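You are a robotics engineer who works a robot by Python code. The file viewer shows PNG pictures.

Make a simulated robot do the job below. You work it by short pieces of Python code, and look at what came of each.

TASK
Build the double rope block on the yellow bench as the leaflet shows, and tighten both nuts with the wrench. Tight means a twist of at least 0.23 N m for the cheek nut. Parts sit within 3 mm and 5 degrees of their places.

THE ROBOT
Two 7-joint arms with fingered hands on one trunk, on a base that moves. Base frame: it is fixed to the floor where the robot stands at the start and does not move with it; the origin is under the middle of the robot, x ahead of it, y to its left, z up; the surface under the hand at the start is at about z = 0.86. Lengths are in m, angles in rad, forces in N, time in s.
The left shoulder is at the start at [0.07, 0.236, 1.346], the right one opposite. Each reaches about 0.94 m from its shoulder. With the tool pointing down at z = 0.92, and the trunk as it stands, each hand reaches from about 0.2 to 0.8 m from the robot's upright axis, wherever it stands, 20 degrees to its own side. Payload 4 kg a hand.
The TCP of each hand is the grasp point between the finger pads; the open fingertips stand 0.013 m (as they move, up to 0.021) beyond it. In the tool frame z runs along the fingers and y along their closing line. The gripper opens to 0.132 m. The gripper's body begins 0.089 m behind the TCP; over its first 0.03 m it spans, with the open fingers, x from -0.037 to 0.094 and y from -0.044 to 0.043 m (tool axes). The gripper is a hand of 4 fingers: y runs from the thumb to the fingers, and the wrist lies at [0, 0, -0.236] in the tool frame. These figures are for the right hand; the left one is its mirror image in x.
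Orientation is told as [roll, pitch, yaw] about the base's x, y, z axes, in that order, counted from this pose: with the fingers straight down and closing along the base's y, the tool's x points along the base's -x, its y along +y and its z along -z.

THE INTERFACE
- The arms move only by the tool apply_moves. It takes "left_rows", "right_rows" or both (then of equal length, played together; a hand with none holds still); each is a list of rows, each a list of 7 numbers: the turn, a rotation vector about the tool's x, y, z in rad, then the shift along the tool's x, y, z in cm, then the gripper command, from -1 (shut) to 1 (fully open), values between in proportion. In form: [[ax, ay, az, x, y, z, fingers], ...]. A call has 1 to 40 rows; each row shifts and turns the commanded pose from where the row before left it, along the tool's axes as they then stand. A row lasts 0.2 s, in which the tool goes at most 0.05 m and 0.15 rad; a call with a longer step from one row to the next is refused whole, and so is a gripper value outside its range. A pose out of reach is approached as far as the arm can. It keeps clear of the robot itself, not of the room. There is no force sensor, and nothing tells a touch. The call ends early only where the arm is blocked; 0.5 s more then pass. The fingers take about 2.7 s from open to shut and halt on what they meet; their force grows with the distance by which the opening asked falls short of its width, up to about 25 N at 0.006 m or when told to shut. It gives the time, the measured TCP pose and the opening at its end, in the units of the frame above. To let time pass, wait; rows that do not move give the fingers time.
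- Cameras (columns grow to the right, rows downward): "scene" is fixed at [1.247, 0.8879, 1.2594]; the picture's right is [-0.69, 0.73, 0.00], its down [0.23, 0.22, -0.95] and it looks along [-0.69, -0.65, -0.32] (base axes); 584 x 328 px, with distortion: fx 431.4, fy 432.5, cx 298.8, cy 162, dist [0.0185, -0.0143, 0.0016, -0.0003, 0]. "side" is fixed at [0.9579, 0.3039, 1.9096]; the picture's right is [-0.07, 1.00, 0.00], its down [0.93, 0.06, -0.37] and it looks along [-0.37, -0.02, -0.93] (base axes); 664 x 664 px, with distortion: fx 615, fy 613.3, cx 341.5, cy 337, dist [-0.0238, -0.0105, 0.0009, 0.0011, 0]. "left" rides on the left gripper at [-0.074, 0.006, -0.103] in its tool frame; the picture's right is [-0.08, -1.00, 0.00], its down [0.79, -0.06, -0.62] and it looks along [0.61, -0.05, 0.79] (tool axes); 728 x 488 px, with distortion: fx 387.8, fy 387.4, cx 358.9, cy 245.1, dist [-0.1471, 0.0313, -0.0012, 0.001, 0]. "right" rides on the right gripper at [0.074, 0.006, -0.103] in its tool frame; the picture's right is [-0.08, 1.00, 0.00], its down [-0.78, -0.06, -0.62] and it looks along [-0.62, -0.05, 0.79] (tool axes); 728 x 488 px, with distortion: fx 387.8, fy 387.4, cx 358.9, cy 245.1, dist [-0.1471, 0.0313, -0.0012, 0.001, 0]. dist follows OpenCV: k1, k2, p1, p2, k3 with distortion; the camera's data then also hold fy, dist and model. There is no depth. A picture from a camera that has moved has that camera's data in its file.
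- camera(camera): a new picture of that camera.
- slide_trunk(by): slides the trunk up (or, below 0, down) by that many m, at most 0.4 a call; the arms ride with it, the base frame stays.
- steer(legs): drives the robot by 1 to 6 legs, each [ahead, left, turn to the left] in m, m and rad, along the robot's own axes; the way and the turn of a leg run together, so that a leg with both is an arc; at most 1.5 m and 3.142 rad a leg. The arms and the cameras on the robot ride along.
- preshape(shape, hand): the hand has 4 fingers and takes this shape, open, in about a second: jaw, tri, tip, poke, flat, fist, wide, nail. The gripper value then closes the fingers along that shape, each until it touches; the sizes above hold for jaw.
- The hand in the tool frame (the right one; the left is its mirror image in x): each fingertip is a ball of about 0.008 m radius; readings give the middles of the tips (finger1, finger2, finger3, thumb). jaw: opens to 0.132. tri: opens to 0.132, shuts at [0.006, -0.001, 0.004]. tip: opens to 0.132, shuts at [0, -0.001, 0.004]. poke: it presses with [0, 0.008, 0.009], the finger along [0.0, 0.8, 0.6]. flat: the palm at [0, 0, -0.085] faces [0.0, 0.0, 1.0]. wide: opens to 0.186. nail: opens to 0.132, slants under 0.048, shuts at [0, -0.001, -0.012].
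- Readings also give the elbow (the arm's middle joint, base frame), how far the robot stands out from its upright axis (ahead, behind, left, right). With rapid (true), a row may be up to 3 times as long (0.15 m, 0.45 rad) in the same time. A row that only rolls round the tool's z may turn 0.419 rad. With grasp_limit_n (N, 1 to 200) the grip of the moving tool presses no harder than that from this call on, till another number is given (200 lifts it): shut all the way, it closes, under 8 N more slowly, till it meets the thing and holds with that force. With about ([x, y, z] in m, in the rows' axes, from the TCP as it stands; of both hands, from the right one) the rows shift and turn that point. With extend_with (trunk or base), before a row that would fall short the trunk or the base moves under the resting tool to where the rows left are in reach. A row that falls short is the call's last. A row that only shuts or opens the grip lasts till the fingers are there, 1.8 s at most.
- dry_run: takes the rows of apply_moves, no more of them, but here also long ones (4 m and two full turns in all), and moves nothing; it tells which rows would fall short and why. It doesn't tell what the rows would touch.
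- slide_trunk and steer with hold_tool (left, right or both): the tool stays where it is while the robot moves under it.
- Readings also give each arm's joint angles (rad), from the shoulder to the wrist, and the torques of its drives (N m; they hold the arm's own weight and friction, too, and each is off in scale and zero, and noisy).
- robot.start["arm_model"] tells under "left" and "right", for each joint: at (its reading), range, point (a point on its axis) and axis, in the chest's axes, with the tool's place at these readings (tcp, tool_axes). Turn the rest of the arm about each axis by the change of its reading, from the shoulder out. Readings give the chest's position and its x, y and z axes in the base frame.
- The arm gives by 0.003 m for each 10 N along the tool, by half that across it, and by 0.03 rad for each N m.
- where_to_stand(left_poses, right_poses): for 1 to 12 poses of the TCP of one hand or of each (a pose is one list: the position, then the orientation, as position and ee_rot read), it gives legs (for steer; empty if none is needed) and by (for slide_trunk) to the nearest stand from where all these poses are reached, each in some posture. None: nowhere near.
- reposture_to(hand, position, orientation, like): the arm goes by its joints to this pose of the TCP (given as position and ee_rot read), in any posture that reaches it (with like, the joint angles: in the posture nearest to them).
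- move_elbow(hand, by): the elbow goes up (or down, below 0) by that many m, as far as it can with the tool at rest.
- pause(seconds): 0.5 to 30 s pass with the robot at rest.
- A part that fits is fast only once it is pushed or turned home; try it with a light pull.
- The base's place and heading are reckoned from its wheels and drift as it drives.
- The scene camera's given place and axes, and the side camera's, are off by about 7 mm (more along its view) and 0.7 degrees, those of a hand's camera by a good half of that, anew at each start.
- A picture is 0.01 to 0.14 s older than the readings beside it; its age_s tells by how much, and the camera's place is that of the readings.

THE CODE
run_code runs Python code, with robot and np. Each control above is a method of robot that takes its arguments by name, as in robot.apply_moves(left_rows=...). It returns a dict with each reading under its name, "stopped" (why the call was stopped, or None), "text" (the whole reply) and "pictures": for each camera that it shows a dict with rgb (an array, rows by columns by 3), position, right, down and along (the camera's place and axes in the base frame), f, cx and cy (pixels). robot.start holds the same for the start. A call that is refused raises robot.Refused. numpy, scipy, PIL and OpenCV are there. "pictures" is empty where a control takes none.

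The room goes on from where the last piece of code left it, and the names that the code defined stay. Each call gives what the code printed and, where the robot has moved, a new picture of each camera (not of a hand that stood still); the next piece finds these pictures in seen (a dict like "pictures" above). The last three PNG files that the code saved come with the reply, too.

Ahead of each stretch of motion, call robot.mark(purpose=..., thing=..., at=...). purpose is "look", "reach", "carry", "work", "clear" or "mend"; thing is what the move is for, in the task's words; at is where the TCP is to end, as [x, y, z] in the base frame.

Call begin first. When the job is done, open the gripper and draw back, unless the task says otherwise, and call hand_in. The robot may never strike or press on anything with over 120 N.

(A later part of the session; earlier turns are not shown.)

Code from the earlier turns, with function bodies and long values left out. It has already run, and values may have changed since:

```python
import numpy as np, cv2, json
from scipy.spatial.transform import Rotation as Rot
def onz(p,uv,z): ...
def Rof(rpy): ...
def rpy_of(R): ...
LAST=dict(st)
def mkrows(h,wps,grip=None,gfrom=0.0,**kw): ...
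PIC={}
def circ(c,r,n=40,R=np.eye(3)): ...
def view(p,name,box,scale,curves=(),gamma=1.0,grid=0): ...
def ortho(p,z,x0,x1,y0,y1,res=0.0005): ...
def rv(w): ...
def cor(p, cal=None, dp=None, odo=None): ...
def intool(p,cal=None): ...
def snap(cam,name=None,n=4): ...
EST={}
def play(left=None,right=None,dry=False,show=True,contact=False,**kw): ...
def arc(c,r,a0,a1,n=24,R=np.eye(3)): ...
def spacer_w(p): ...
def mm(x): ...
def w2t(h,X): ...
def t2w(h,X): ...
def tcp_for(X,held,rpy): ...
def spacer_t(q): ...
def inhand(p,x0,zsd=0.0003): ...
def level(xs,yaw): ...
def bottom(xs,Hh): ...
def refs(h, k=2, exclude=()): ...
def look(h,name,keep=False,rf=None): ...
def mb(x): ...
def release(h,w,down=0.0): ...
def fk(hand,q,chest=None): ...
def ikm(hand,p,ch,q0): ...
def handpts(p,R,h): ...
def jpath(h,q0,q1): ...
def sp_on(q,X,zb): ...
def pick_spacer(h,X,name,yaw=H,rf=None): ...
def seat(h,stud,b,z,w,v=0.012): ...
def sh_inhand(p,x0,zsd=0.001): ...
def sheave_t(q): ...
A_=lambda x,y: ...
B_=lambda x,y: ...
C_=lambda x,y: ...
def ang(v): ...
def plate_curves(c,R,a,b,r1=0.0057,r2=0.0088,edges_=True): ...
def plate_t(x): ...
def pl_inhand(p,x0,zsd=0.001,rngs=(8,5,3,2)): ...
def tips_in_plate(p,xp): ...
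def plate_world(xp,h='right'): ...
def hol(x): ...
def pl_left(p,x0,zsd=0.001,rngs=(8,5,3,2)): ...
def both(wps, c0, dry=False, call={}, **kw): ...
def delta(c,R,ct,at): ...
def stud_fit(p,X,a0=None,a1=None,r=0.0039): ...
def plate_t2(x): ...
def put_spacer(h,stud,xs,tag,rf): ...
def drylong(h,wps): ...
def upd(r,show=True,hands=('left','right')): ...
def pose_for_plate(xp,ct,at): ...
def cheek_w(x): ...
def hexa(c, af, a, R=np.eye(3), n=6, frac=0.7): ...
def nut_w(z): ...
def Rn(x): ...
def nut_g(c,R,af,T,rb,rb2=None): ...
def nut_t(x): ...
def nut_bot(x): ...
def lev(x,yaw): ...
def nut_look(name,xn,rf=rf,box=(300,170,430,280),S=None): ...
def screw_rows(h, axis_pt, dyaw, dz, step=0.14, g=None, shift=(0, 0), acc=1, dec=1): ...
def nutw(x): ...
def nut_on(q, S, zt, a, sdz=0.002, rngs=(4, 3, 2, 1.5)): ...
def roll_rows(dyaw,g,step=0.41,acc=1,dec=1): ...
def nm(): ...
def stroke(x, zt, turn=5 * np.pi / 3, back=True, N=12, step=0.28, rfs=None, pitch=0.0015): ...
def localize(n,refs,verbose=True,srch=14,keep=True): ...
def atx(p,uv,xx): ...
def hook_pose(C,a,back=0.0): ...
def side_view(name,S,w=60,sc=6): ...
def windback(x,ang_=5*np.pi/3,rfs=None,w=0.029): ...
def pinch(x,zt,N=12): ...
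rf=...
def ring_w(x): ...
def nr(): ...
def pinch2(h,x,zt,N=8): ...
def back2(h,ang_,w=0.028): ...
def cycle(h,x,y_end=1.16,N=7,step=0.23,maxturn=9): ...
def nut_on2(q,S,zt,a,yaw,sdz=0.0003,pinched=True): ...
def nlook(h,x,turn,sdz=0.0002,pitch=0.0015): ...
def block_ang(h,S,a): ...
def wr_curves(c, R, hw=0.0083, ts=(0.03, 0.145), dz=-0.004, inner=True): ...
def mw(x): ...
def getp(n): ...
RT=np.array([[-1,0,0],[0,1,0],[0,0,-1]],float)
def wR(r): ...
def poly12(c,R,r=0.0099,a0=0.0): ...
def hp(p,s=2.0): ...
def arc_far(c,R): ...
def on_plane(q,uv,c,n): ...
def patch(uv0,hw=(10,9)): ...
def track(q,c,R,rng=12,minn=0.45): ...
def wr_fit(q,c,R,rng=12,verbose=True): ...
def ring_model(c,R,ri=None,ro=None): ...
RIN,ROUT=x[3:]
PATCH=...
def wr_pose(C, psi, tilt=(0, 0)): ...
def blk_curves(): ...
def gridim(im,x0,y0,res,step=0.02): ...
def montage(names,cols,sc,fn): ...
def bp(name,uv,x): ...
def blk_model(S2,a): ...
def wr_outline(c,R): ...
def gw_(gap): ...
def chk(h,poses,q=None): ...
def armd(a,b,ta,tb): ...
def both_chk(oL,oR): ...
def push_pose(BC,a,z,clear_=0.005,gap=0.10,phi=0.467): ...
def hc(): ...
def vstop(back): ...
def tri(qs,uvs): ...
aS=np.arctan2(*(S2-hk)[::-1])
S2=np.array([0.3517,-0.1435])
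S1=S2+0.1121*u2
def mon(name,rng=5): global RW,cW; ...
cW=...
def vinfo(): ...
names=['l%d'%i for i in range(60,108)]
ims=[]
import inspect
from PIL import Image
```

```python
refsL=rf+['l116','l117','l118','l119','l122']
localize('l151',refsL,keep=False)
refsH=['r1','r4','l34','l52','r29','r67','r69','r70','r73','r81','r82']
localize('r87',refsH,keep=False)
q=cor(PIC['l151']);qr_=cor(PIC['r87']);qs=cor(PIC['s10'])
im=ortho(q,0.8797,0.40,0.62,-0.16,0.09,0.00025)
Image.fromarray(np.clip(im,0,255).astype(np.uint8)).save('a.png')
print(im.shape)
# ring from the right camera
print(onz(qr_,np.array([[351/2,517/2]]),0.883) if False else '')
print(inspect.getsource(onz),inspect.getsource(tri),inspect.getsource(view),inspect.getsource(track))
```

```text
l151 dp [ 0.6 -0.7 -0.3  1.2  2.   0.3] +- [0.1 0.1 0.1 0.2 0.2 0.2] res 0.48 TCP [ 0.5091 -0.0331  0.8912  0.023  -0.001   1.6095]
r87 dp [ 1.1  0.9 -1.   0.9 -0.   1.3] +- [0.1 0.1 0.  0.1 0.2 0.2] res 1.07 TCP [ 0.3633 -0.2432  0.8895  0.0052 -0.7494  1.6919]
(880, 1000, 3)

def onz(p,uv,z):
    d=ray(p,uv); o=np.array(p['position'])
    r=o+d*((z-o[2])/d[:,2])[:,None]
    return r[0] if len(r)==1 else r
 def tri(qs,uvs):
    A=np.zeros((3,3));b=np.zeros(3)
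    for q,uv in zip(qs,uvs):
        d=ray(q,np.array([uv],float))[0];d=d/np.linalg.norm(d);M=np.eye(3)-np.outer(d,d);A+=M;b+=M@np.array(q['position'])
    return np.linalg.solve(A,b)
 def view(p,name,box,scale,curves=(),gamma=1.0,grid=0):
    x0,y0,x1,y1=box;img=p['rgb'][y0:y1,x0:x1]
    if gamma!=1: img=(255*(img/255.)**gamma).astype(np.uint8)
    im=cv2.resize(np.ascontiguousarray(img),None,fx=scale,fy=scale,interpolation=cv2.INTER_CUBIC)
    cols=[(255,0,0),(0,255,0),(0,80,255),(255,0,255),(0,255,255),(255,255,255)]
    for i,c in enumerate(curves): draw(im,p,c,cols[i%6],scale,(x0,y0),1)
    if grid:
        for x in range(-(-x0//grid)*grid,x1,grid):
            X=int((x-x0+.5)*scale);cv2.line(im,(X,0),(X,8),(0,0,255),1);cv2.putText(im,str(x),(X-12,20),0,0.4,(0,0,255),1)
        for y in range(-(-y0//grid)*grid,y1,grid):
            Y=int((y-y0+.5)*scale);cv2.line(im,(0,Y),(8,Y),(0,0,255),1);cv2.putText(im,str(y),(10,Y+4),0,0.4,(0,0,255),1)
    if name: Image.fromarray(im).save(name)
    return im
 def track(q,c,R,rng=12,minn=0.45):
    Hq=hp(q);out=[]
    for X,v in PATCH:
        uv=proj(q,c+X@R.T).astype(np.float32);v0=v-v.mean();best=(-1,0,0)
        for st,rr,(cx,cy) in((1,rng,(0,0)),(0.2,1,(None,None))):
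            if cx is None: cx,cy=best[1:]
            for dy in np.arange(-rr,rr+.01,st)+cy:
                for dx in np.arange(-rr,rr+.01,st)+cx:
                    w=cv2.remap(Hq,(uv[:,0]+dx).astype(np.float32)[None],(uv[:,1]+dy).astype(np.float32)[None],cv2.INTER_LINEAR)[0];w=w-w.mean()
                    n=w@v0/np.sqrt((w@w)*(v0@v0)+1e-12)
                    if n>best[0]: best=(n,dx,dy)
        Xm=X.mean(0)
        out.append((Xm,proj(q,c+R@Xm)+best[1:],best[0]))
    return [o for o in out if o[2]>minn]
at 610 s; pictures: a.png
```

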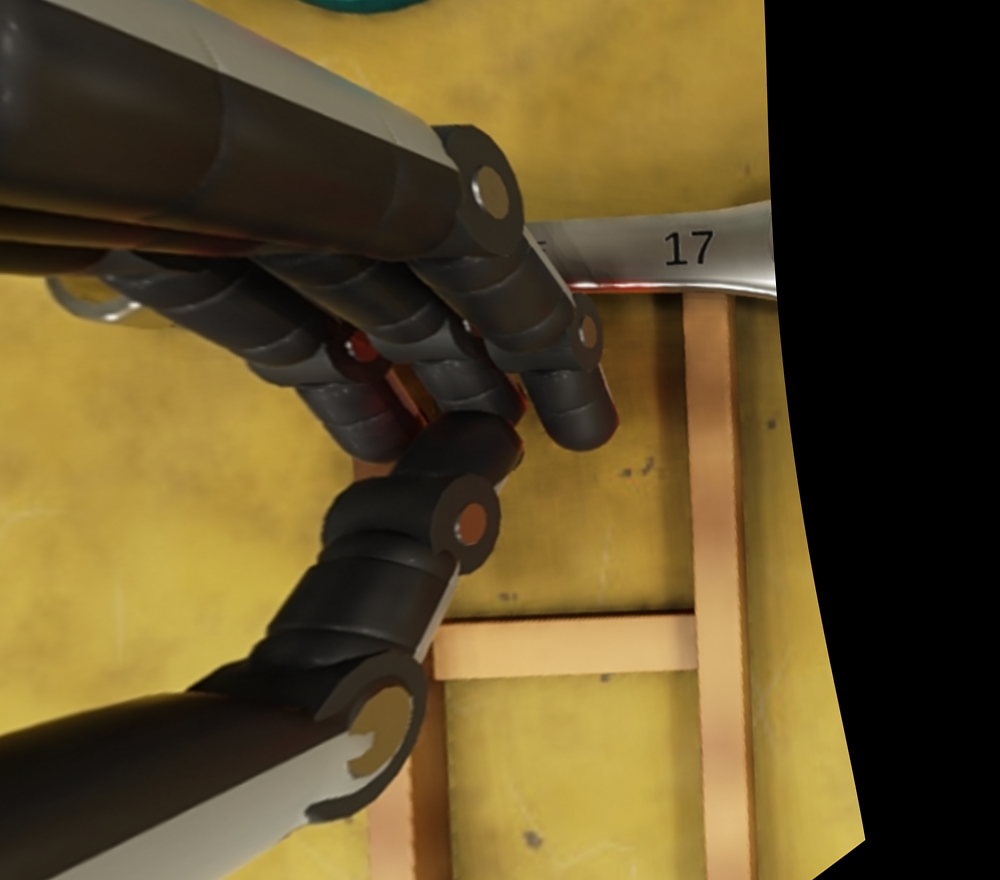

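```python
def wr_world(C,psi,roll=-0.03,pitch=-0.013):
    return np.array(C),rv([0,0,psi])@rv([roll,pitch,0])
def m(x):
    c,R=wr_world([x[0],x[1],0.8825],x[2])
    return wr_outline(c,R)
# "17" centre is 0.145 from the ring
p17=np.array([0.4618,0.0125]);pr_=np.array([0.4665,-0.1325]);psi=np.arctan2(*(p17-pr_)[::-1]);print(psi,np.linalg.norm(p17-pr_))
c,R=wr_world([*pr_,0.8825],psi)
T=track(q,c,R,10);print([(t[0][0].round(3),onz(q,np.array([t[1]]),0.8803).round(4),round(float(t[2]),2)) for t in T])
view(q,'a.png',(150,0,400,400),3,wr_outline(c,R)+ring_model(c,R))
view(qr_,'b.png',(100,200,480,340),4,[circ(c,ROUT,40,R),circ(c-[0,0,0.0108],ROUT,40,R)]+blk_curves(),gamma=0.7)
view(q,'c.png',(0,100,200,440),3,blk_curves())
```

```text
1.6031987751555132 0.1450761524165843
[(np.float64(0.149), array([0.462 , 0.0158, 0.8803]), 0.91), (np.float64(0.142), array([0.4624, 0.009 , 0.8803]), 0.88)]
at 610 s; pictures: a.png, b.png, c.png
```

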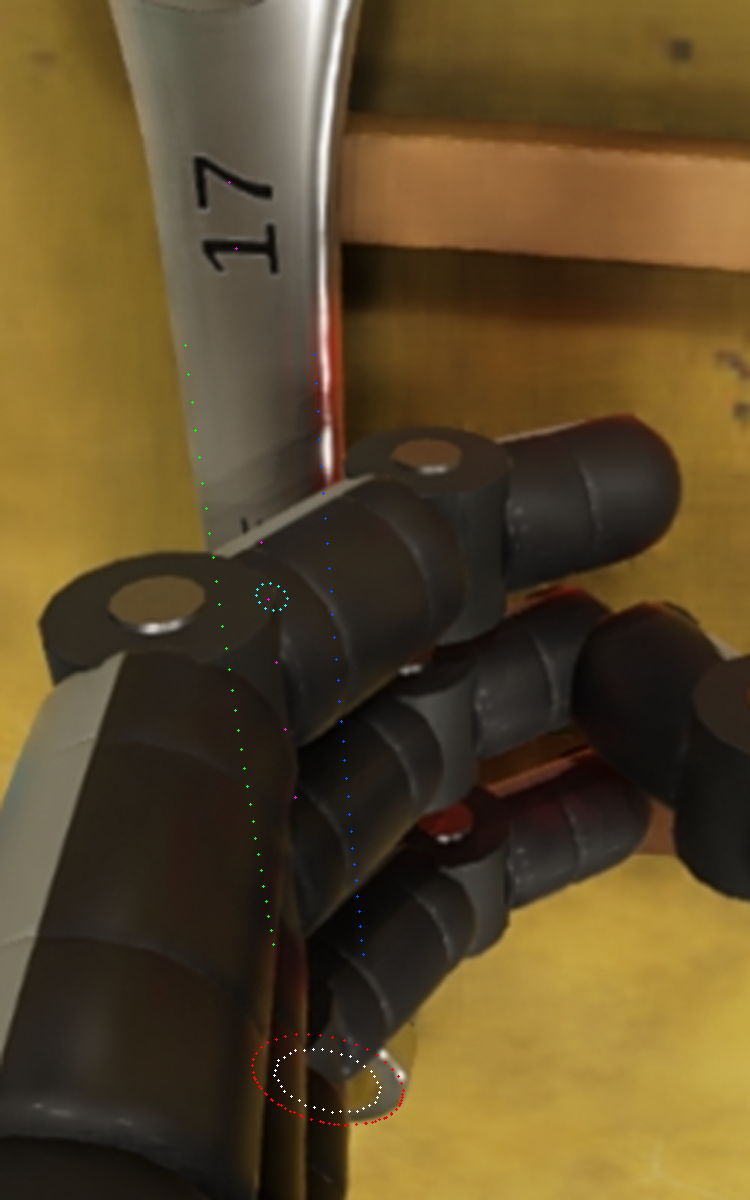

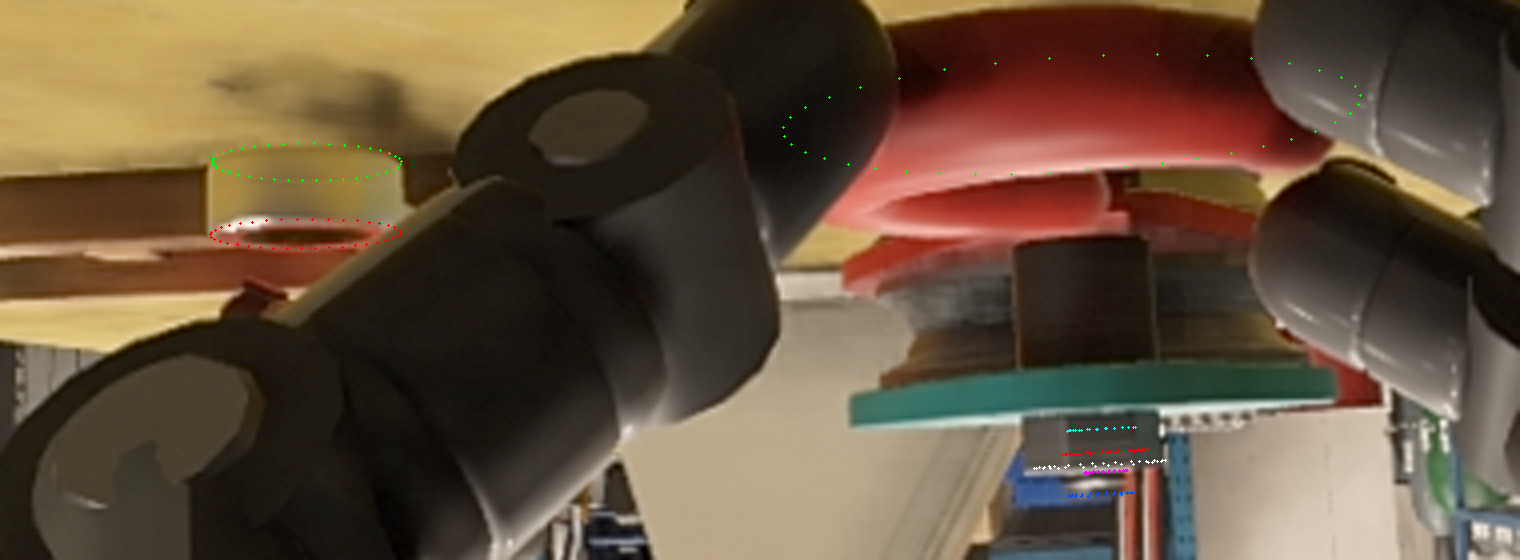

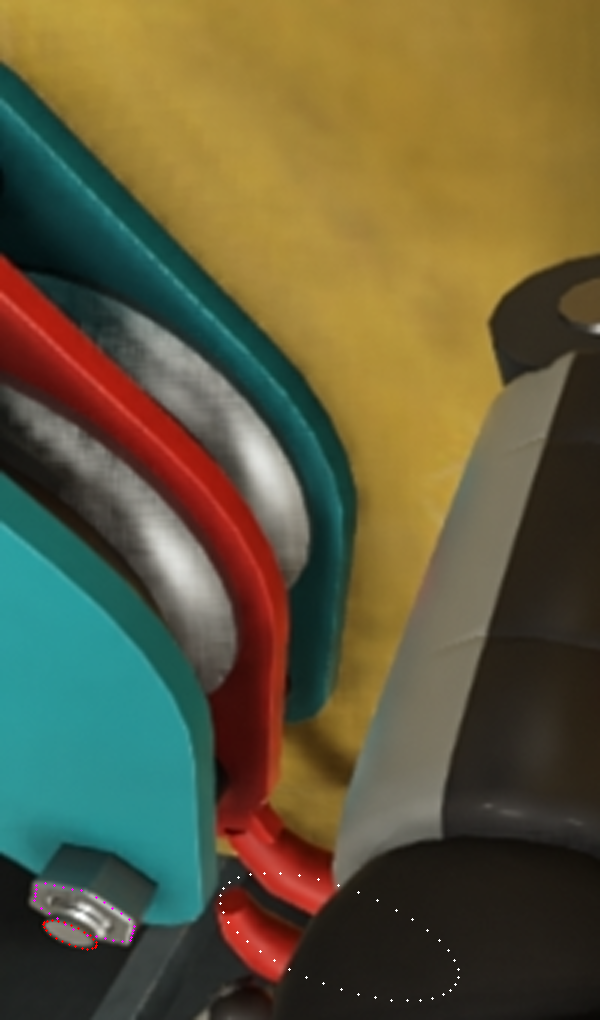

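```python
for n,p_ in PIC.items():
    if 'tips' in p_ and p_.get('cam') in('left','right'):
        t=np.array(p_['tips']);print(n,np.array(p_['tcp']).round(3),'sp',((t[:3,1]-t[3,1])*1000).round(1),'z',(t[:,2]*1000).round(0))
```

```text
117.7] z [-0.  4.  1.  3.]
l93 [ 0.322 -0.016  0.91 ] sp [103.7  28.7  95.2] z [ -1. -11.   3. -12.]
l94 [ 0.322 -0.016  0.91 ] sp [103.7  28.7  95.2] z [ -1. -11.   3. -12.]
l95 [ 0.324 -0.014  0.91 ] sp [103.7  28.7  95.2] z [ -1. -11.   3. -12.]
l96 [ 0.324 -0.014  0.91 ] sp [103.7  28.7  95.2] z [ -1. -11.   3. -12.]
l97 [ 0.325 -0.015  0.915] sp [103.7  26.4  94.3] z [ -1. -14.   3. -12.]
l98 [ 0.326 -0.013  0.915] sp [102.6  25.3  93.2] z [ -1. -14.   3. -13.]
r35 [ 0.369 -0.195  0.901] sp [102.4  17.2  98.8] z [2. 1. 3. 1.]
l99 [ 0.334 -0.032  0.967] sp [122.1  45.9 127.3] z [ -8. -10. -14. -13.]
l100 [0.354 0.616 0.896] sp [122.1  45.9 127.3] z [ -8. -10. -14. -13.]
l101 [0.352 0.612 0.858] sp [121.   44.8 126.2] z [ -8. -10. -14. -12.]
l102 [0.353 0.611 0.867] sp [108.5  31.2 107.7] z [ -2. -11.  -1. -12.]
l103 [ 0.346 -0.127  0.947] sp [102.9  30.1  99.9] z [  2. -11.   2. -13.]
l104 [ 0.348 -0.128  0.926] sp [102.9  28.9  99.9] z [  0. -10.   2. -13.]
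r36 [ 0.398 -0.332  1.001] sp [85.4 10.7 84.2] z [4. 4. 4. 3.]
l105 [ 0.349 -0.127  0.922] sp [101.1  28.9  99.9] z [  2. -10.   2. -13.]
l106 [ 0.343 -0.125  0.922] sp [101.3  29.6 101.4] z [  1. -12.   2. -13.]
l107 [ 0.344 -0.124  0.949] sp [125.9  49.1 128. ] z [ -9. -12. -13. -12.]
r37 [ 0.348 -0.124  0.944] sp [125.   46.4 126. ] z [-10. -11.  -9. -12.]
l108 [0.57  0.521 0.902] sp [124.6  45.9 127.4] z [-10. -11. -13. -12.]
r38 [ 0.347 -0.126  0.917] sp [125.   46.4 126. ] z [-10. -11.  -9. -12.]
r39 [ 0.346 -0.124  0.917] sp [95.4 29.1 95.3] z [  3. -11.   3. -13.]
r40 [ 0.348 -0.125  0.918] sp [121.1  44.9 125.1] z [ -9. -11. -11. -12.]
r41 [ 0.347 -0.126  0.916] sp [94.3 30.3 94.1] z [  4. -10.   4. -13.]
r42 [ 0.348 -0.126  0.917] sp [125.6  45.5 125.7] z [-12. -12. -12. -12.]
r43 [ 0.347 -0.126  0.917] sp [94.9 30.5 94.6] z [  3. -11.   3. -13.]
r44 [ 0.348 -0.128  0.916] sp [125.7  45.7 124.9] z [-11. -12. -10. -13.]
r45 [ 0.346 -0.125  0.915] sp [93.9 29.5 94.5] z [  4. -12.   4. -13.]
r46 [ 0.347 -0.126  0.915] sp [125.   46.1 125.9] z [-10. -11. -13. -12.]
r47 [ 0.347 -0.125  0.914] sp [95.8 29.7 95.1] z [  4. -11.   4. -12.]
r48 [ 0.348 -0.126  0.913] sp [125.6  45.1 123.7] z [-11. -11. -10. -12.]
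r49 [ 0.346 -0.125  0.913] sp [95.7 30.  95.2] z [  3. -10.   4. -12.]
r50 [ 0.348 -0.127  0.914] sp [125.4  46.6 127.3] z [-11. -12. -12. -13.]
r51 [ 0.346 -0.126  0.913] sp [92.9 30.2 94.5] z [  4. -12.   4. -13.]
r52 [ 0.347 -0.126  0.912] sp [123.7  46.1 127.3] z [-11. -11. -12. -12.]
r53 [ 0.347 -0.126  0.911] sp [ 98.9  30.1 101.3] z [  1. -10.   2. -13.]
r54 [ 0.348 -0.126  0.913] sp [123.5  45.7 122.4] z [ -9. -11.  -9. -13.]
r55 [ 0.347 -0.125  0.912] sp [ 99.9  28.3 103.3] z [  2. -11.  -0. -14.]
r56 [ 0.346 -0.125  0.912] sp [ 99.9  28.3 103.3] z [  2. -11.  -0. -14.]
r57 [ 0.345 -0.126  0.912] sp [100.5  28.9 103.9] z [  2. -11.  -0. -13.]
r58 [ 0.345 -0.126  0.912] sp [101.7  30.1 105.1] z [  2. -11.  -0. -13.]
r59 [ 0.348 -0.124  0.911] sp [123.5  45.4 124.1] z [ -8. -11. -11. -13.]
r60 [ 0.348 -0.125  0.913] sp [99.3 30.2 96.4] z [  2. -10.   2. -14.]
r61 [ 0.348 -0.126  0.914] sp [99.3 30.2 94.4] z [  2. -10.   3. -14.]
r62 [ 0.348 -0.126  0.914] sp [99.3 29.5 94.4] z [  2. -11.   3. -14.]
r63 [ 0.347 -0.125  0.912] sp [100.1  30.3  95.2] z [  2. -11.   3. -13.]
r64 [ 0.347 -0.125  0.912] sp [100.5  30.7  95.6] z [  2. -11.   3. -12.]
r65 [ 0.346 -0.126  0.912] sp [100.5  30.7  95.6] z [  2. -11.   3. -12.]
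r66 [ 0.347 -0.125  0.913] sp [100.5  31.2  95.6] z [  2. -11.   3. -12.]
r67 [ 0.354 -0.166  0.959] sp [146.2 144.2 145.2] z [5. 5. 5. 5.]
l109 [0.572 0.521 0.902] sp [124.6  45.9 127.4] z [-10. -11. -13. -12.]
l110 [0.566 0.521 0.86 ] sp [124.6  45.9 127.4] z [-10. -11. -13. -12.]
r68 [ 0.362 -0.219  0.911] sp [90.9 91.3 91.6] z [5. 5. 5. 4.]
tmpL [0.566 0.521 0.86 ] sp [124.6  45.9 127.4] z [-10. -11. -13. -12.]
tmpR [ 0.362 -0.219  0.911] sp [90.9 91.3 91.6] z [5. 5. 5. 4.]
l111 [0.567 0.52  0.89 ] sp [98.  28.4 95.6] z [  2.  -9.   3. -12.]
l112 [ 0.43  -0.076  0.948] sp [94.4 28.4 95. ] z [  3.  -9.   4. -12.]
r69 [ 0.362 -0.219  0.911] sp [89.9 89.7 90.6] z [5. 6. 5. 4.]
r70 [ 0.359 -0.196  0.892] sp [89.9 89.7 90.6] z [5. 6. 5. 4.]
r71 [ 0.36  -0.198  0.892] sp [60.1 67.8 60.9] z [5. 6. 6. 4.]
l113 [ 0.43  -0.077  0.948] sp [113.8  16.5 112.4] z [-12. -10. -11. -13.]
r72 [ 0.36  -0.198  0.892] sp [60.1 67.8 60.9] z [5. 6. 6. 4.]
l114 [ 0.43  -0.077  0.948] sp [113.8  16.5 112.4] z [-12. -10. -11. -13.]
l115 [ 0.43  -0.076  0.948] sp [85.5 11.9 86.5] z [  4. -12.   3. -13.]
l116 [ 0.43  -0.076  0.948] sp [84.6 10.  85.6] z [  3. -12.   3. -12.]
r73 [ 0.358 -0.196  0.891] sp [81.9 81.4 82.5] z [6. 6. 4. 4.]
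r74 [ 0.333 -0.038  0.95 ] sp [118.2 117.6 118. ] z [6. 6. 5. 3.]
l117 [ 0.505 -0.07   0.935] sp [45.4 44.  44.4] z [5. 5. 5. 4.]
r75 [ 0.33  -0.038  0.912] sp [94.1 97.3 92.3] z [7. 6. 5. 4.]
l118 [ 0.408 -0.045  0.897] sp [45.4 44.  44.4] z [5. 5. 5. 4.]
r76 [ 0.264 -0.074  0.911] sp [88.8 77.6 60.9] z [6. 7. 6. 5.]
r77 [ 0.264 -0.075  0.912] sp [116.6 116.3 116.8] z [6. 6. 7. 4.]
l119 [ 0.406 -0.045  0.898] sp [45.4 44.  44.4] z [5. 5. 5. 4.]
l120 [ 0.407 -0.045  0.874] sp [43.9 44.  44.4] z [5. 5. 5. 4.]
l121 [ 0.407 -0.045  0.896] sp [14.7 14.6 14.3] z [5. 6. 5. 4.]
l122 [ 0.407 -0.045  0.895] sp [ 6.  13.2  6. ] z [3. 6. 3. 3.]
r78 [ 0.293 -0.169  0.937] sp [116.6 116.3 116.8] z [6. 6. 7. 4.]
l123 [ 0.406 -0.044  0.866] sp [127.1  46.2 125.9] z [-12. -10. -12. -13.]
l124 [ 0.408 -0.043  0.887] sp [ 96.2  29.4 102.8] z [  3. -10.   1. -13.]
l125 [ 0.473 -0.031  0.874] sp [94.3 29.  99.4] z [  4. -10.   2. -12.]
l126 [ 0.476 -0.033  0.892] sp [45.6 44.7 45.4] z [5. 5. 5. 3.]
l127 [ 0.473 -0.031  0.882] sp [44.7 43.8 44.5] z [5. 5. 5. 3.]
l128 [ 0.475 -0.032  0.88 ] sp [32.1 32.2 30.7] z [4. 5. 5. 3.]
l129 [ 0.504 -0.032  0.896] sp [30.4 31.  30.7] z [6. 6. 5. 3.]
r79 [ 0.292 -0.169  0.893] sp [116.6 116.3 116.8] z [6. 6. 7. 4.]
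r80 [ 0.364 -0.108  0.892] sp [119.3 121.  121.1] z [5. 6. 6. 4.]
l130 [ 0.504 -0.032  0.896] sp [-4.2  8.5 -3.7] z [ 3.  8.  3. -1.]
r81 [ 0.357 -0.25   0.892] sp [69.5 69.4 69.1] z [5. 4. 4. 3.]
l131 [ 0.504 -0.032  0.896] sp [46.1 45.5 45.7] z [6. 5. 6. 4.]
l132 [ 0.507 -0.034  0.879] sp [46.1 45.5 45.7] z [6. 5. 6. 4.]
r82 [ 0.362 -0.248  0.888] sp [45.5 46.5 45. ] z [6. 4. 5. 2.]
l133 [ 0.507 -0.033  0.881] sp [26.1 25.1 24.7] z [6. 5. 5. 4.]
l134_0 [ 0.507 -0.032  0.887] sp [19.6 20.  17.9] z [3. 3. 4. 1.]
l134_1 [ 0.507 -0.032  0.887] sp [19.5 19.9 17.8] z [3. 3. 4. 2.]
l134_2 [ 0.507 -0.032  0.887] sp [19.5 19.9 17.8] z [3. 3. 4. 2.]
r83 [ 0.362 -0.248  0.888] sp [45.5 45.4 45. ] z [6. 5. 5. 2.]
l135 [ 0.508 -0.034  0.88 ] sp [43.4 44.4 44.2] z [6. 5. 5. 4.]
l136 [ 0.506 -0.033  0.88 ] sp [25.2 23.8 24.9] z [4. 5. 3. 2.]
l137 [ 0.506 -0.034  0.884] sp [29.3 27.3 28.7] z [5. 6. 5. 3.]
r84 [ 0.362 -0.248  0.888] sp [45.5 45.4 45. ] z [6. 5. 5. 2.]
l138 [ 0.506 -0.03   0.88 ] sp [40.  41.8 41.1] z [5. 5. 5. 4.]
l139 [ 0.505 -0.03   0.88 ] sp [32.8 34.3 33.3] z [5. 5. 5. 4.]
l140 [ 0.505 -0.03   0.88 ] sp [28.3 30.6 29.7] z [5. 5. 4. 3.]
l141_0 [ 0.507 -0.031  0.885] sp [24.9 26.4 26.4] z [5. 5. 5. 2.]
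l142 [ 0.509 -0.033  0.88 ] sp [45.3 44.8 45.9] z [5. 4. 5. 4.]
l143 [ 0.509 -0.033  0.881] sp [25.1 23.5 22. ] z [4. 5. 5. 2.]
l144 [ 0.508 -0.032  0.884] sp [20.4 18.8 18. ] z [ 5.  6.  5. -0.]
l145 [ 0.509 -0.033  0.88 ] sp [48.  48.4 47.8] z [5. 6. 5. 4.]
l146 [ 0.508 -0.032  0.879] sp [44.8 44.7 44.6] z [5. 5. 5. 4.]
l147 [ 0.509 -0.032  0.88 ] sp [31.4 31.5 31.5] z [5. 5. 5. 3.]
l148 [ 0.509 -0.034  0.885] sp [31.4 31.5 31.5] z [5. 5. 5. 3.]
l149 [ 0.509 -0.034  0.885] sp [31.4 31.5 31.5] z [5. 5. 5. 3.]
r85 [ 0.362 -0.251  0.893] sp [45.5 45.4 45. ] z [6. 5. 5. 2.]
l150 [ 0.507 -0.034  0.892] sp [6.  9.5 4.7] z [ 3.  5.  3. -1.]
r86 [ 0.362 -0.244  0.891] sp [45.5 45.4 45. ] z [6. 5. 5. 2.]
l151 [ 0.507 -0.034  0.892] sp [6.  9.5 4.7] z [ 3.  5.  3. -1.]
r87 [ 0.362 -0.244  0.891] sp [45.5 45.4 45. ] z [6. 5. 5. 2.]
at 610 s; pictures: none, as the robot has not moved
```

```python
for n,p_ in PIC.items():
    if n=='l94': break
    if 'tips' in p_ and p_.get('cam') in('left','right'):
        t=np.array(p_['tips']);print(n,*np.array(p_['tcp']).round(3),'|',*((t[:3,1]-t[3,1])*1000).round(1))
```

```text
r0 0.559 -0.03 1.093 | 149.3 149.2 148.6
l0 0.359 0.43 1.068 | 149.8 150.4 150.5
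l1 0.319 0.299 1.221 | 149.8 150.4 150.5
r1 0.314 -0.095 0.998 | 136.0 66.5 135.7
r2 0.27 -0.037 0.906 | 129.5 54.4 128.9
r3 0.268 -0.038 0.876 | 110.6 31.4 110.6
r4 0.359 -0.122 0.962 | 101.5 12.1 101.5
r5 0.276 -0.037 0.901 | 126.9 49.6 126.7
r6 0.276 -0.038 0.875 | 110.5 32.2 110.8
r7 0.277 -0.037 0.881 | 104.9 32.2 104.7
r8 0.277 -0.037 0.88 | 104.9 32.2 104.7
r9 0.36 -0.122 0.953 | 105.4 32.8 105.7
r10 0.358 -0.123 0.944 | 105.2 32.8 105.4
r11 0.359 -0.123 0.924 | 104.5 33.5 104.0
r12 0.358 -0.122 0.882 | 104.5 33.5 104.0
r14 0.354 -0.338 1.001 | 126.2 49.7 126.0
l2 0.46 0.277 1.221 | 149.8 150.4 150.5
l3 0.64 0.14 1.221 | 177.8 150.4 178.7
l4 0.627 0.121 0.904 | 124.5 50.3 124.0
l5 0.627 0.118 0.874 | 123.4 40.1 124.5
l6 0.353 -0.012 0.96 | 106.6 33.6 105.7
l7a 0.352 -0.01 0.941 | 106.6 33.6 105.7
l7b 0.352 -0.011 0.93 | 106.6 33.6 105.7
l8 0.352 -0.012 0.88 | 106.6 33.6 105.7
l9 0.686 0.285 0.912 | 115.5 116.4 117.1
l10 0.685 0.286 0.874 | 82.2 90.8 83.5
l11 0.685 0.284 0.886 | 79.5 86.9 79.2
l12 0.355 -0.067 0.947 | 79.5 86.9 79.2
l13 0.356 -0.065 0.932 | 79.5 86.9 79.2
l14 0.358 -0.067 0.92 | 79.5 86.9 79.2
l15 0.356 -0.065 0.88 | 79.5 86.9 79.2
l16 0.686 0.402 0.969 | 113.2 112.7 113.1
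r15 0.511 -0.019 0.916 | 115.5 115.8 115.8
r16 0.511 -0.019 0.88 | 93.3 101.5 99.8
r17 0.513 -0.02 0.889 | 89.5 97.6 93.3
r18 0.512 -0.019 0.882 | 112.3 113.5 117.8
r19 0.514 -0.027 0.882 | 82.3 93.4 94.5
r20 0.513 -0.027 0.896 | 82.7 93.4 94.5
r21 0.514 -0.027 0.882 | 111.1 111.7 111.9
r22 0.514 -0.03 0.883 | 112.0 111.7 111.9
r23 0.513 -0.031 0.882 | 77.8 89.5 87.9
r24 0.513 -0.03 0.898 | 59.3 59.2 58.4
l17 0.521 -0.004 0.913 | 154.8 108.1 158.3
r25 0.524 -0.133 0.919 | 170.2 143.3 171.3
l18 0.521 -0.005 0.879 | 154.8 108.1 158.3
r26 0.522 -0.131 0.88 | 142.5 86.1 147.8
l19 0.521 -0.005 0.879 | 134.3 97.7 133.8
l20 0.521 -0.004 0.897 | 133.6 97.0 132.2
l21 0.355 -0.066 0.942 | 133.6 97.0 132.2
r27 0.36 -0.194 0.943 | 114.4 70.2 113.6
l22 0.356 -0.067 0.933 | 133.6 97.0 132.2
l23 0.356 -0.067 0.914 | 133.6 97.0 132.2
l24 0.355 -0.067 0.891 | 134.9 98.3 133.5
l25 0.355 -0.069 0.889 | 159.8 117.1 162.1
l26 0.687 0.404 0.908 | 125.9 50.5 129.6
l27 0.686 0.398 0.875 | 119.4 38.1 123.1
l28 0.358 -0.124 0.962 | 113.8 33.2 113.9
l29a 0.358 -0.122 0.943 | 113.8 33.7 113.9
l29b 0.357 -0.124 0.929 | 113.8 33.7 113.9
l30 0.358 -0.124 0.905 | 113.8 33.7 113.9
l31 0.632 0.596 1.002 | 127.7 50.8 129.1
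l32 0.472 0.627 0.903 | 127.7 50.8 129.1
l33 0.473 0.628 0.876 | 112.2 34.1 112.3
l34 0.355 -0.012 0.961 | 107.9 33.6 103.9
l35a 0.355 -0.012 0.944 | 107.9 33.6 103.9
l35b 0.355 -0.012 0.929 | 107.9 33.6 103.9
l36 0.354 -0.01 0.906 | 108.3 32.8 104.3
l37 0.353 -0.01 0.905 | 128.6 53.5 129.5
l38 0.678 0.617 0.912 | 118.0 117.8 118.3
l39 0.675 0.616 0.875 | 79.3 86.3 79.3
l40 0.358 -0.068 0.946 | 79.3 86.3 79.3
l41 0.356 -0.066 0.933 | 79.3 86.3 79.3
l42 0.359 -0.066 0.92 | 79.3 86.3 79.3
l43 0.358 -0.066 0.903 | 79.3 86.3 79.3
l44 0.357 -0.066 0.901 | 116.8 117.2 117.1
l45 0.627 -0.024 0.912 | 118.0 117.9 118.3
l46 0.629 -0.021 0.882 | 91.0 97.2 91.2
l47 0.627 -0.022 0.895 | 91.1 97.3 91.3
l48 0.358 -0.065 0.947 | 91.1 97.3 91.3
l49 0.357 -0.065 0.934 | 91.1 97.3 91.3
l50 0.358 -0.066 0.927 | 91.1 97.3 91.3
l51 0.356 -0.065 0.917 | 91.1 97.3 91.3
l52 0.356 -0.066 0.974 | 117.8 119.2 117.8
l53 0.709 0.46 0.91 | 122.7 45.0 124.9
l54 0.708 0.458 0.858 | 121.3 45.0 124.9
l55 0.707 0.457 0.858 | 115.9 30.1 116.1
l56 0.707 0.458 0.869 | 102.1 31.5 110.7
l57 0.708 0.459 0.899 | 101.4 31.5 110.7
l58 0.354 -0.011 0.943 | 101.4 30.1 110.7
l59 0.355 -0.011 0.926 | 101.4 30.1 110.7
l60 0.355 -0.01 0.922 | 101.4 30.1 110.7
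l61 0.354 -0.01 0.921 | 100.2 28.9 109.5
l62 0.355 -0.01 0.92 | 100.2 28.9 109.5
l63 0.357 -0.012 0.921 | 100.2 28.9 109.5
l64 0.355 -0.01 0.937 | 175.8 145.9 176.8
l65 0.356 -0.01 0.938 | 125.6 47.9 126.0
l66 0.357 -0.012 0.928 | 110.3 29.6 110.1
l67 0.356 -0.012 0.929 | 95.8 12.2 96.4
l68 0.332 -0.019 0.942 | 125.5 47.6 125.8
l69 0.332 -0.02 0.928 | 110.9 30.5 110.3
l70 0.33 -0.019 0.929 | 93.6 29.1 93.5
l71 0.332 -0.019 0.929 | 94.9 29.0 94.8
l72 0.332 -0.02 0.929 | 125.7 47.0 126.2
l73 0.333 -0.021 0.927 | 86.8 8.6 88.3
r28 0.398 -0.334 1.0 | 149.7 90.7 148.8
r29 0.388 -0.225 0.918 | 149.7 90.7 148.8
r30 0.378 -0.205 0.89 | 149.7 90.7 148.8
r31 0.378 -0.205 0.89 | 128.6 69.7 129.4
l74 0.355 -0.011 0.952 | 46.1 45.3 46.5
r32 0.362 -0.196 0.893 | 128.1 64.1 124.6
l75 0.326 -0.017 0.93 | 46.1 45.3 46.5
r33 0.362 -0.196 0.893 | 114.8 63.4 114.5
l76 0.325 -0.016 0.93 | 20.2 31.5 15.1
tmp 0.369 -0.195 0.901 | 102.4 17.2 98.8
l77 0.324 -0.018 0.928 | 14.0 30.2 8.6
l78 0.324 -0.015 0.929 | 12.4 30.2 8.6
l79 0.325 -0.016 0.931 | 46.1 46.5 45.4
l80 0.324 -0.018 0.93 | 9.3 19.8 8.7
l81 0.324 -0.016 0.928 | 43.6 43.7 43.8
l82 0.324 -0.016 0.928 | 20.2 30.4 19.2
l83 0.324 -0.016 0.93 | 13.8 23.4 13.3
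l84 0.326 -0.016 0.938 | 167.9 143.9 168.5
l85 0.326 -0.016 0.938 | 123.1 43.8 123.2
l86 0.325 -0.017 0.911 | 123.8 43.8 123.2
l87 0.325 -0.017 0.912 | 113.8 31.0 113.0
l88 0.325 -0.015 0.912 | 104.0 31.0 104.5
l89 0.325 -0.015 0.911 | 104.0 31.0 104.5
l90 0.325 -0.017 0.912 | 102.4 29.4 102.9
l91 0.324 -0.017 0.911 | 103.3 27.7 102.9
l92 0.324 -0.017 0.911 | 125.3 45.4 124.4
r34 0.363 -0.195 0.894 | 118.4 60.9 117.7
l93 0.322 -0.016 0.91 | 103.7 28.7 95.2
at 610 s; pictures: none, as the robot has not moved
```

```python
Cw=np.array([0.4668,-0.1326]);aw=1.603;uw=np.array([np.cos(aw),np.sin(aw)])
G=np.r_[Cw+0.0995*uw,0.8771]
tgt=tcp_for(G,np.array([0,-0.0018,0.0028]),[0.05,0,aw]);print(tgt)
EST['left']=np.array([0.5091,-0.0331,0.8912,0.023,-0.001,1.6095])
ub=np.array([np.cos(aS),np.sin(aS)]);print(aS,S2,S1)
RV0=EST['right'].copy()
rb=RV0+np.r_[-0.007*ub,0,0,0,0]
up=tgt+[0,0,0.019,0,0,0]
L=mkrows('left',[EST['left']+[-0.012,0,0.011,0,0,0],up+[0.012,0,0.004,0,0,0],up],grip=gw_(0.028),v=0.02,acc=1,dec=2,rnd=0.012)
Rr=mkrows('right',[rb],v=0.004,acc=1,dec=1)
n=max(len(L),len(Rr));L=L+[[0.]*6+[L[-1][6]]]*(n-len(L));Rr=Rr+[[0.]*6+[Rr[-1][6]]]*(n-len(Rr))
print(np.round(L,3))
robot.mark(purpose='mend',thing='wrench',at=[float(x) for x in tgt[:3]])
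r=play(left=L,right=Rr)
q=snap('left','l152');localize('l152',refsL,keep=False);q=cor(PIC['l152'])
c,R=wr_world([*Cw,0.8825],aw)
c,R=wr_fit(q,c,R,rng=8,verbose=False);print(c,rpy_of(R@RT.T@Rof([0,0,0])) if False else Rot.from_matrix(R).as_euler('xyz'))
view(q,'a.png',(0,0,728,488),2,wr_outline(c,R))
print(LAST['left_fingertips'])
```

```text
[ 0.4619 -0.0332  0.88    0.05    0.      1.603 ]
1.6905629723046283 [ 0.3517 -0.1435] [ 0.3383 -0.0322]
[[ 0.     0.     0.    -0.021  0.549 -0.481 -0.576]
 [-0.008  0.     0.002 -0.048  1.319 -0.568 -0.576]
 [-0.015  0.     0.004 -0.048  1.457  0.012 -0.576]
 [-0.004  0.     0.001 -0.03   0.941  0.236 -0.576]
 [ 0.     0.     0.    -0.015  0.453  0.177 -0.576]]
left [0.4618, -0.0328, 0.8997] [0.043, 0.005, 1.602] gap 0.0274 q [1.546, 0.192, -1.963, 1.782, -1.166, -0.072, 0.367] clr 0.09
right [0.3634, -0.2515, 0.8894] [0.005, -0.748, 1.687] gap 0.0295 q [1.422, 1.026, -2.035, 1.67, -0.85, 0.6, -1.368] clr 0.331
t 610.9 chest z 1.3432
 read-plan [ 0.7  1.5  0.7 -7.   5.   1.6]
 read-plan [ 0.7 -0.5 -0.1 -0.2  1.4 -2.2]
l152 dp [-0.4 -0.1 -0.9 -0.8  0.5 -0.1] +- [0.1 0.  0.1 0.2 0.1 0.2] res 0.41 TCP [ 0.4622 -0.0317  0.899   0.0428  0.0049  1.6039]
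[ 0.4669 -0.1328  0.8817] [-0.0284 -0.0125  1.6034]
[[-0.0229, 0.0225, 0.0048], [0.0001, 0.0217, 0.0051], [0.0234, 0.0219, 0.0063], [-0.0002, -0.0233, 0.0043]]
at 611 s; pictures: scene, right, left, side, a.png
```

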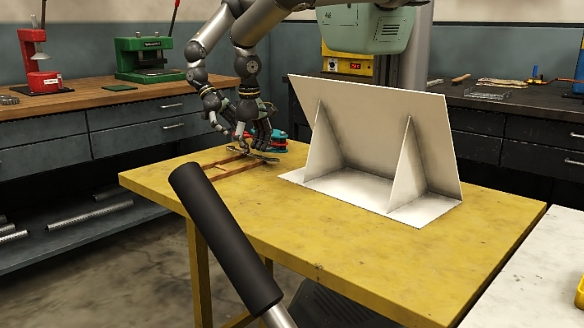

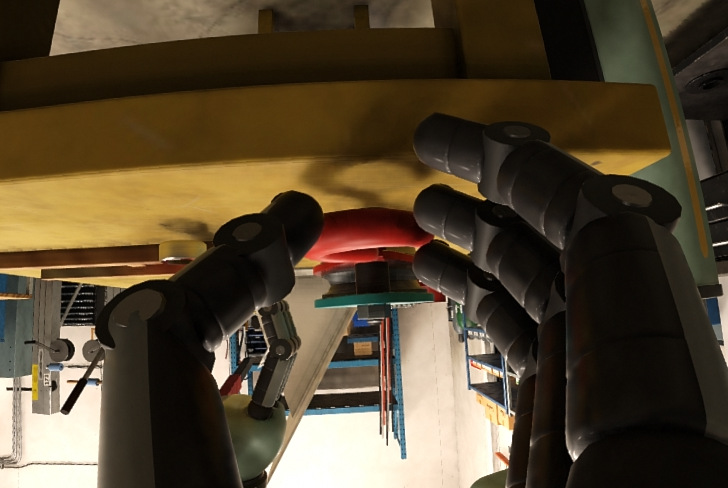

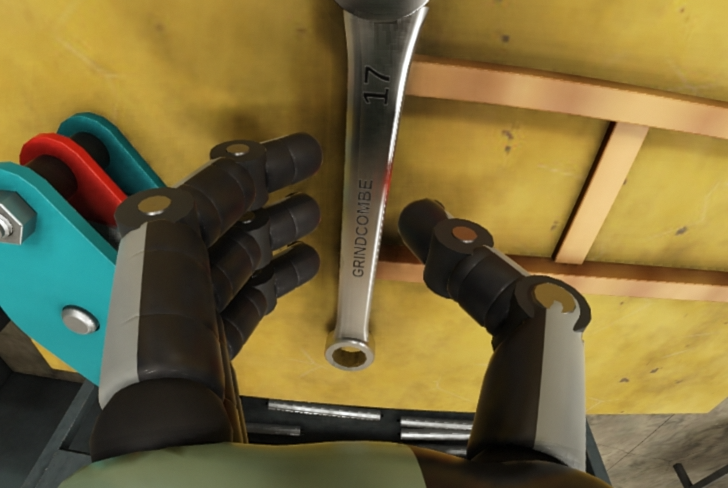

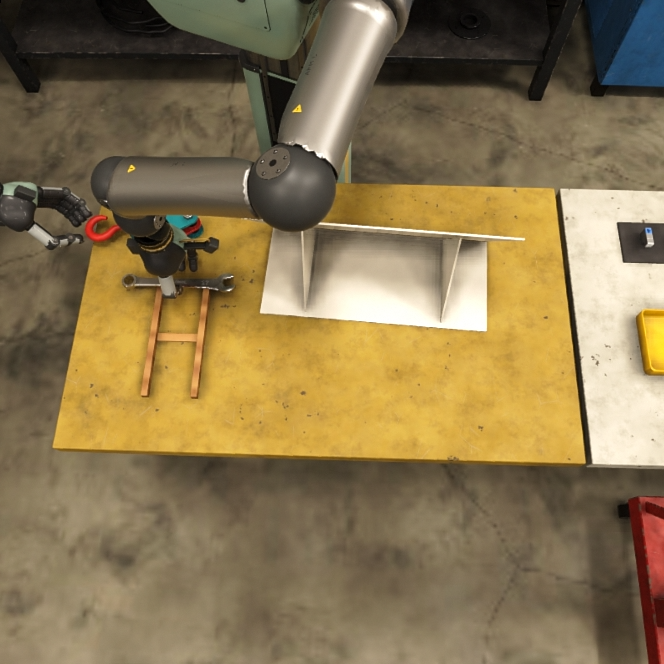

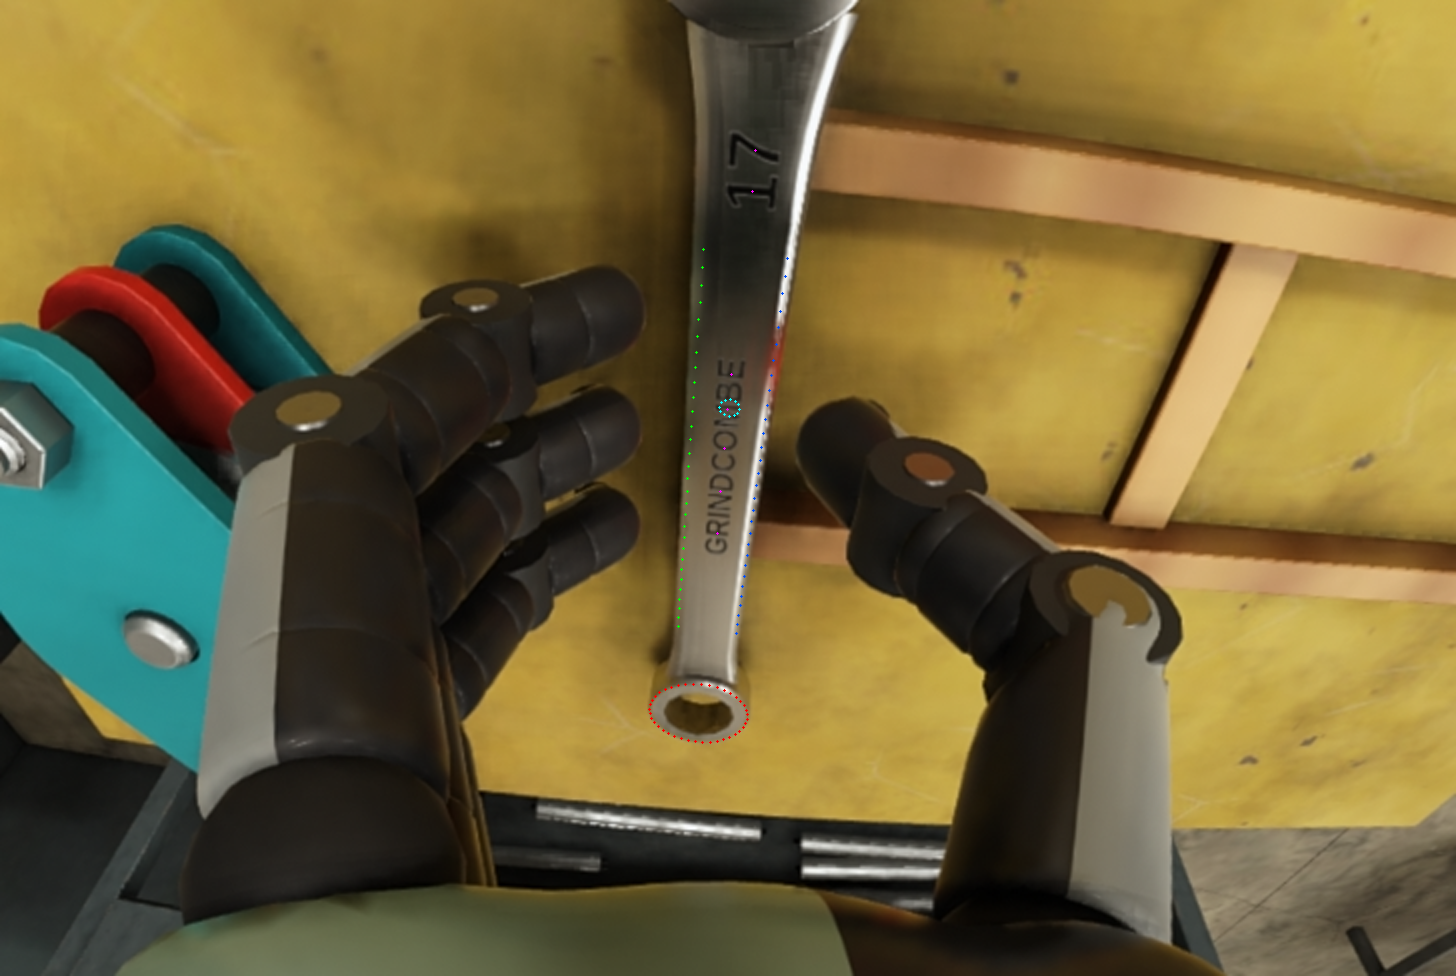

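```python
Hc=c+R@[0.0995,0,-0.0054-0.013*0.0995];print(Hc)
tgt=tcp_for(Hc,np.array([0,-0.0015,0.0028]),[0.05,0,1.6034]);print(tgt,EST['left'])
robot.mark(purpose='reach',thing='wrench',at=[float(x) for x in tgt[:3]])
L=mkrows('left',[tgt],v=0.01,acc=1,dec=2)
L=L+[[0.]*6+[-1.0]]
r=play(left=L,grasp_limit_n=12)
cW=np.array([0.0995,-0.0008,-0.0035]);RW=rv([0.03,0,0])@RT
q=mon('l153',rng=8)
view(intool(q),'a.png',(200,0,528,420),2.5,wr_outline(cW,RW))
```

```text
[ 0.4639 -0.0332  0.8762]
[ 0.4625 -0.0333  0.8791  0.05    0.      1.6034] [ 0.4622 -0.0317  0.899   0.0428  0.0049  1.6039]
left [0.4621, -0.0358, 0.8782] [0.048, -0.005, 1.603] gap 0.0111 q [1.508, 0.169, -1.984, 1.724, -1.145, -0.08, 0.337] clr 0.077
t 613.5 chest z 1.3432
 read-plan [ 0.5 -1.4 -0.9 -2.  -5.   2.2]
t 613.5 gap 0.0111 [[-0.0232, 0.0104, 0.0043], [0.0, 0.0092, 0.0039], [0.023, 0.009, 0.0048], [0.0006, -0.0082, -0.0006]]
ring top [ 0.1016  0.0011 -0.002 ] rot [ 0.466  0.067 -0.006] +- [0.0023 0.0028 0.003  0.0222 0.0196 0.0304] ncc [] res 0.67
handle centre in tool [array([ 0.0272, -0.0025,  0.0086]), array([ 0.0042, -0.0028,  0.0104]), array([-0.0187, -0.0032,  0.0122])]
at 613 s; pictures: scene, left, side, a.png
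```

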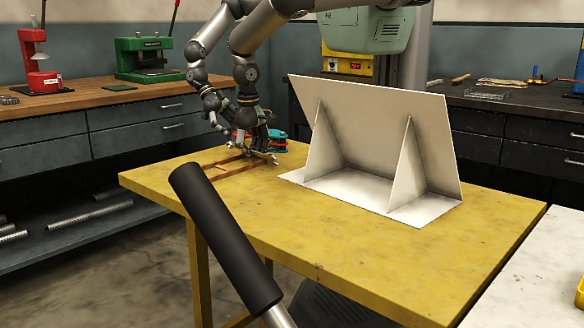

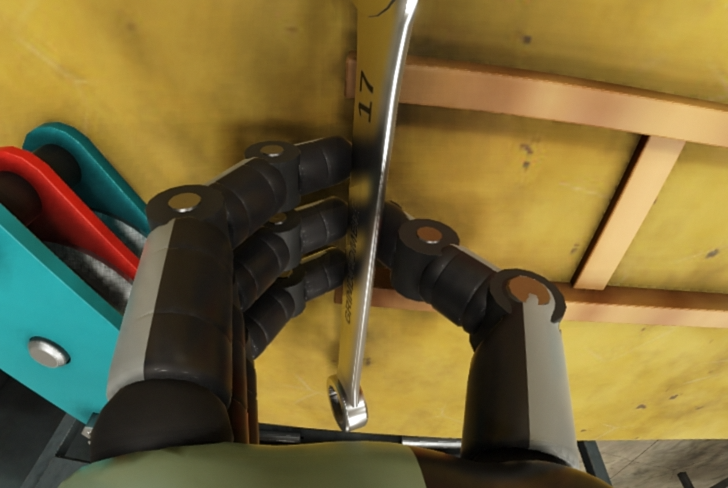

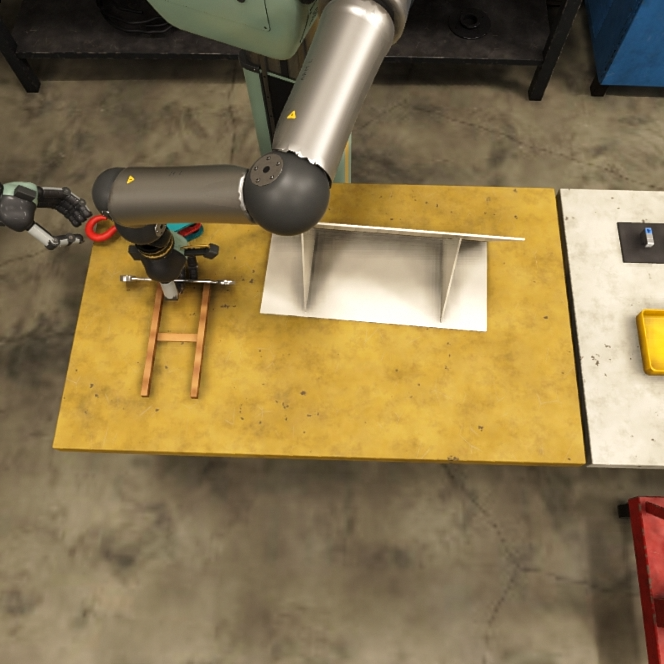

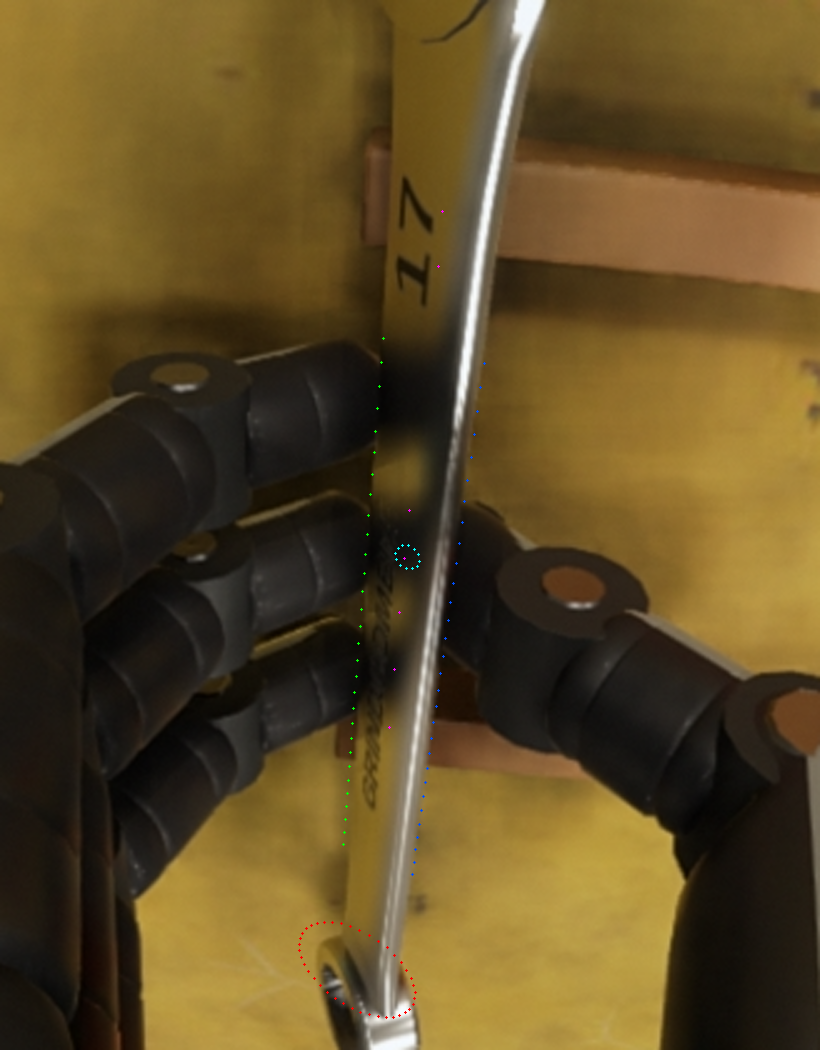

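```python
ims=[]
for n in ['l128','l133','l136','l140','l143','l147','l153']:
    im=view(PIC[n],None,(300,120,460,330),2.6,gamma=0.7);cv2.putText(im,n,(5,20),0,0.7,(255,0,0),2);ims.append(im)
ims.append(np.zeros_like(ims[0]))
Image.fromarray(np.vstack([np.hstack(ims[:4]),np.hstack(ims[4:])])).save('a.png')
p=snap('right','r88');view(p,'b.png',(260,100,520,340),5,gamma=0.6)
print(LAST['right_fingertips'])
```

```text
[[0.0229, 0.0223, 0.0056], [-0.0006, 0.0222, 0.0054], [-0.0227, 0.0218, 0.0048], [0.0001, -0.0232, 0.0023]]
at 613 s; pictures: a.png, b.png
```

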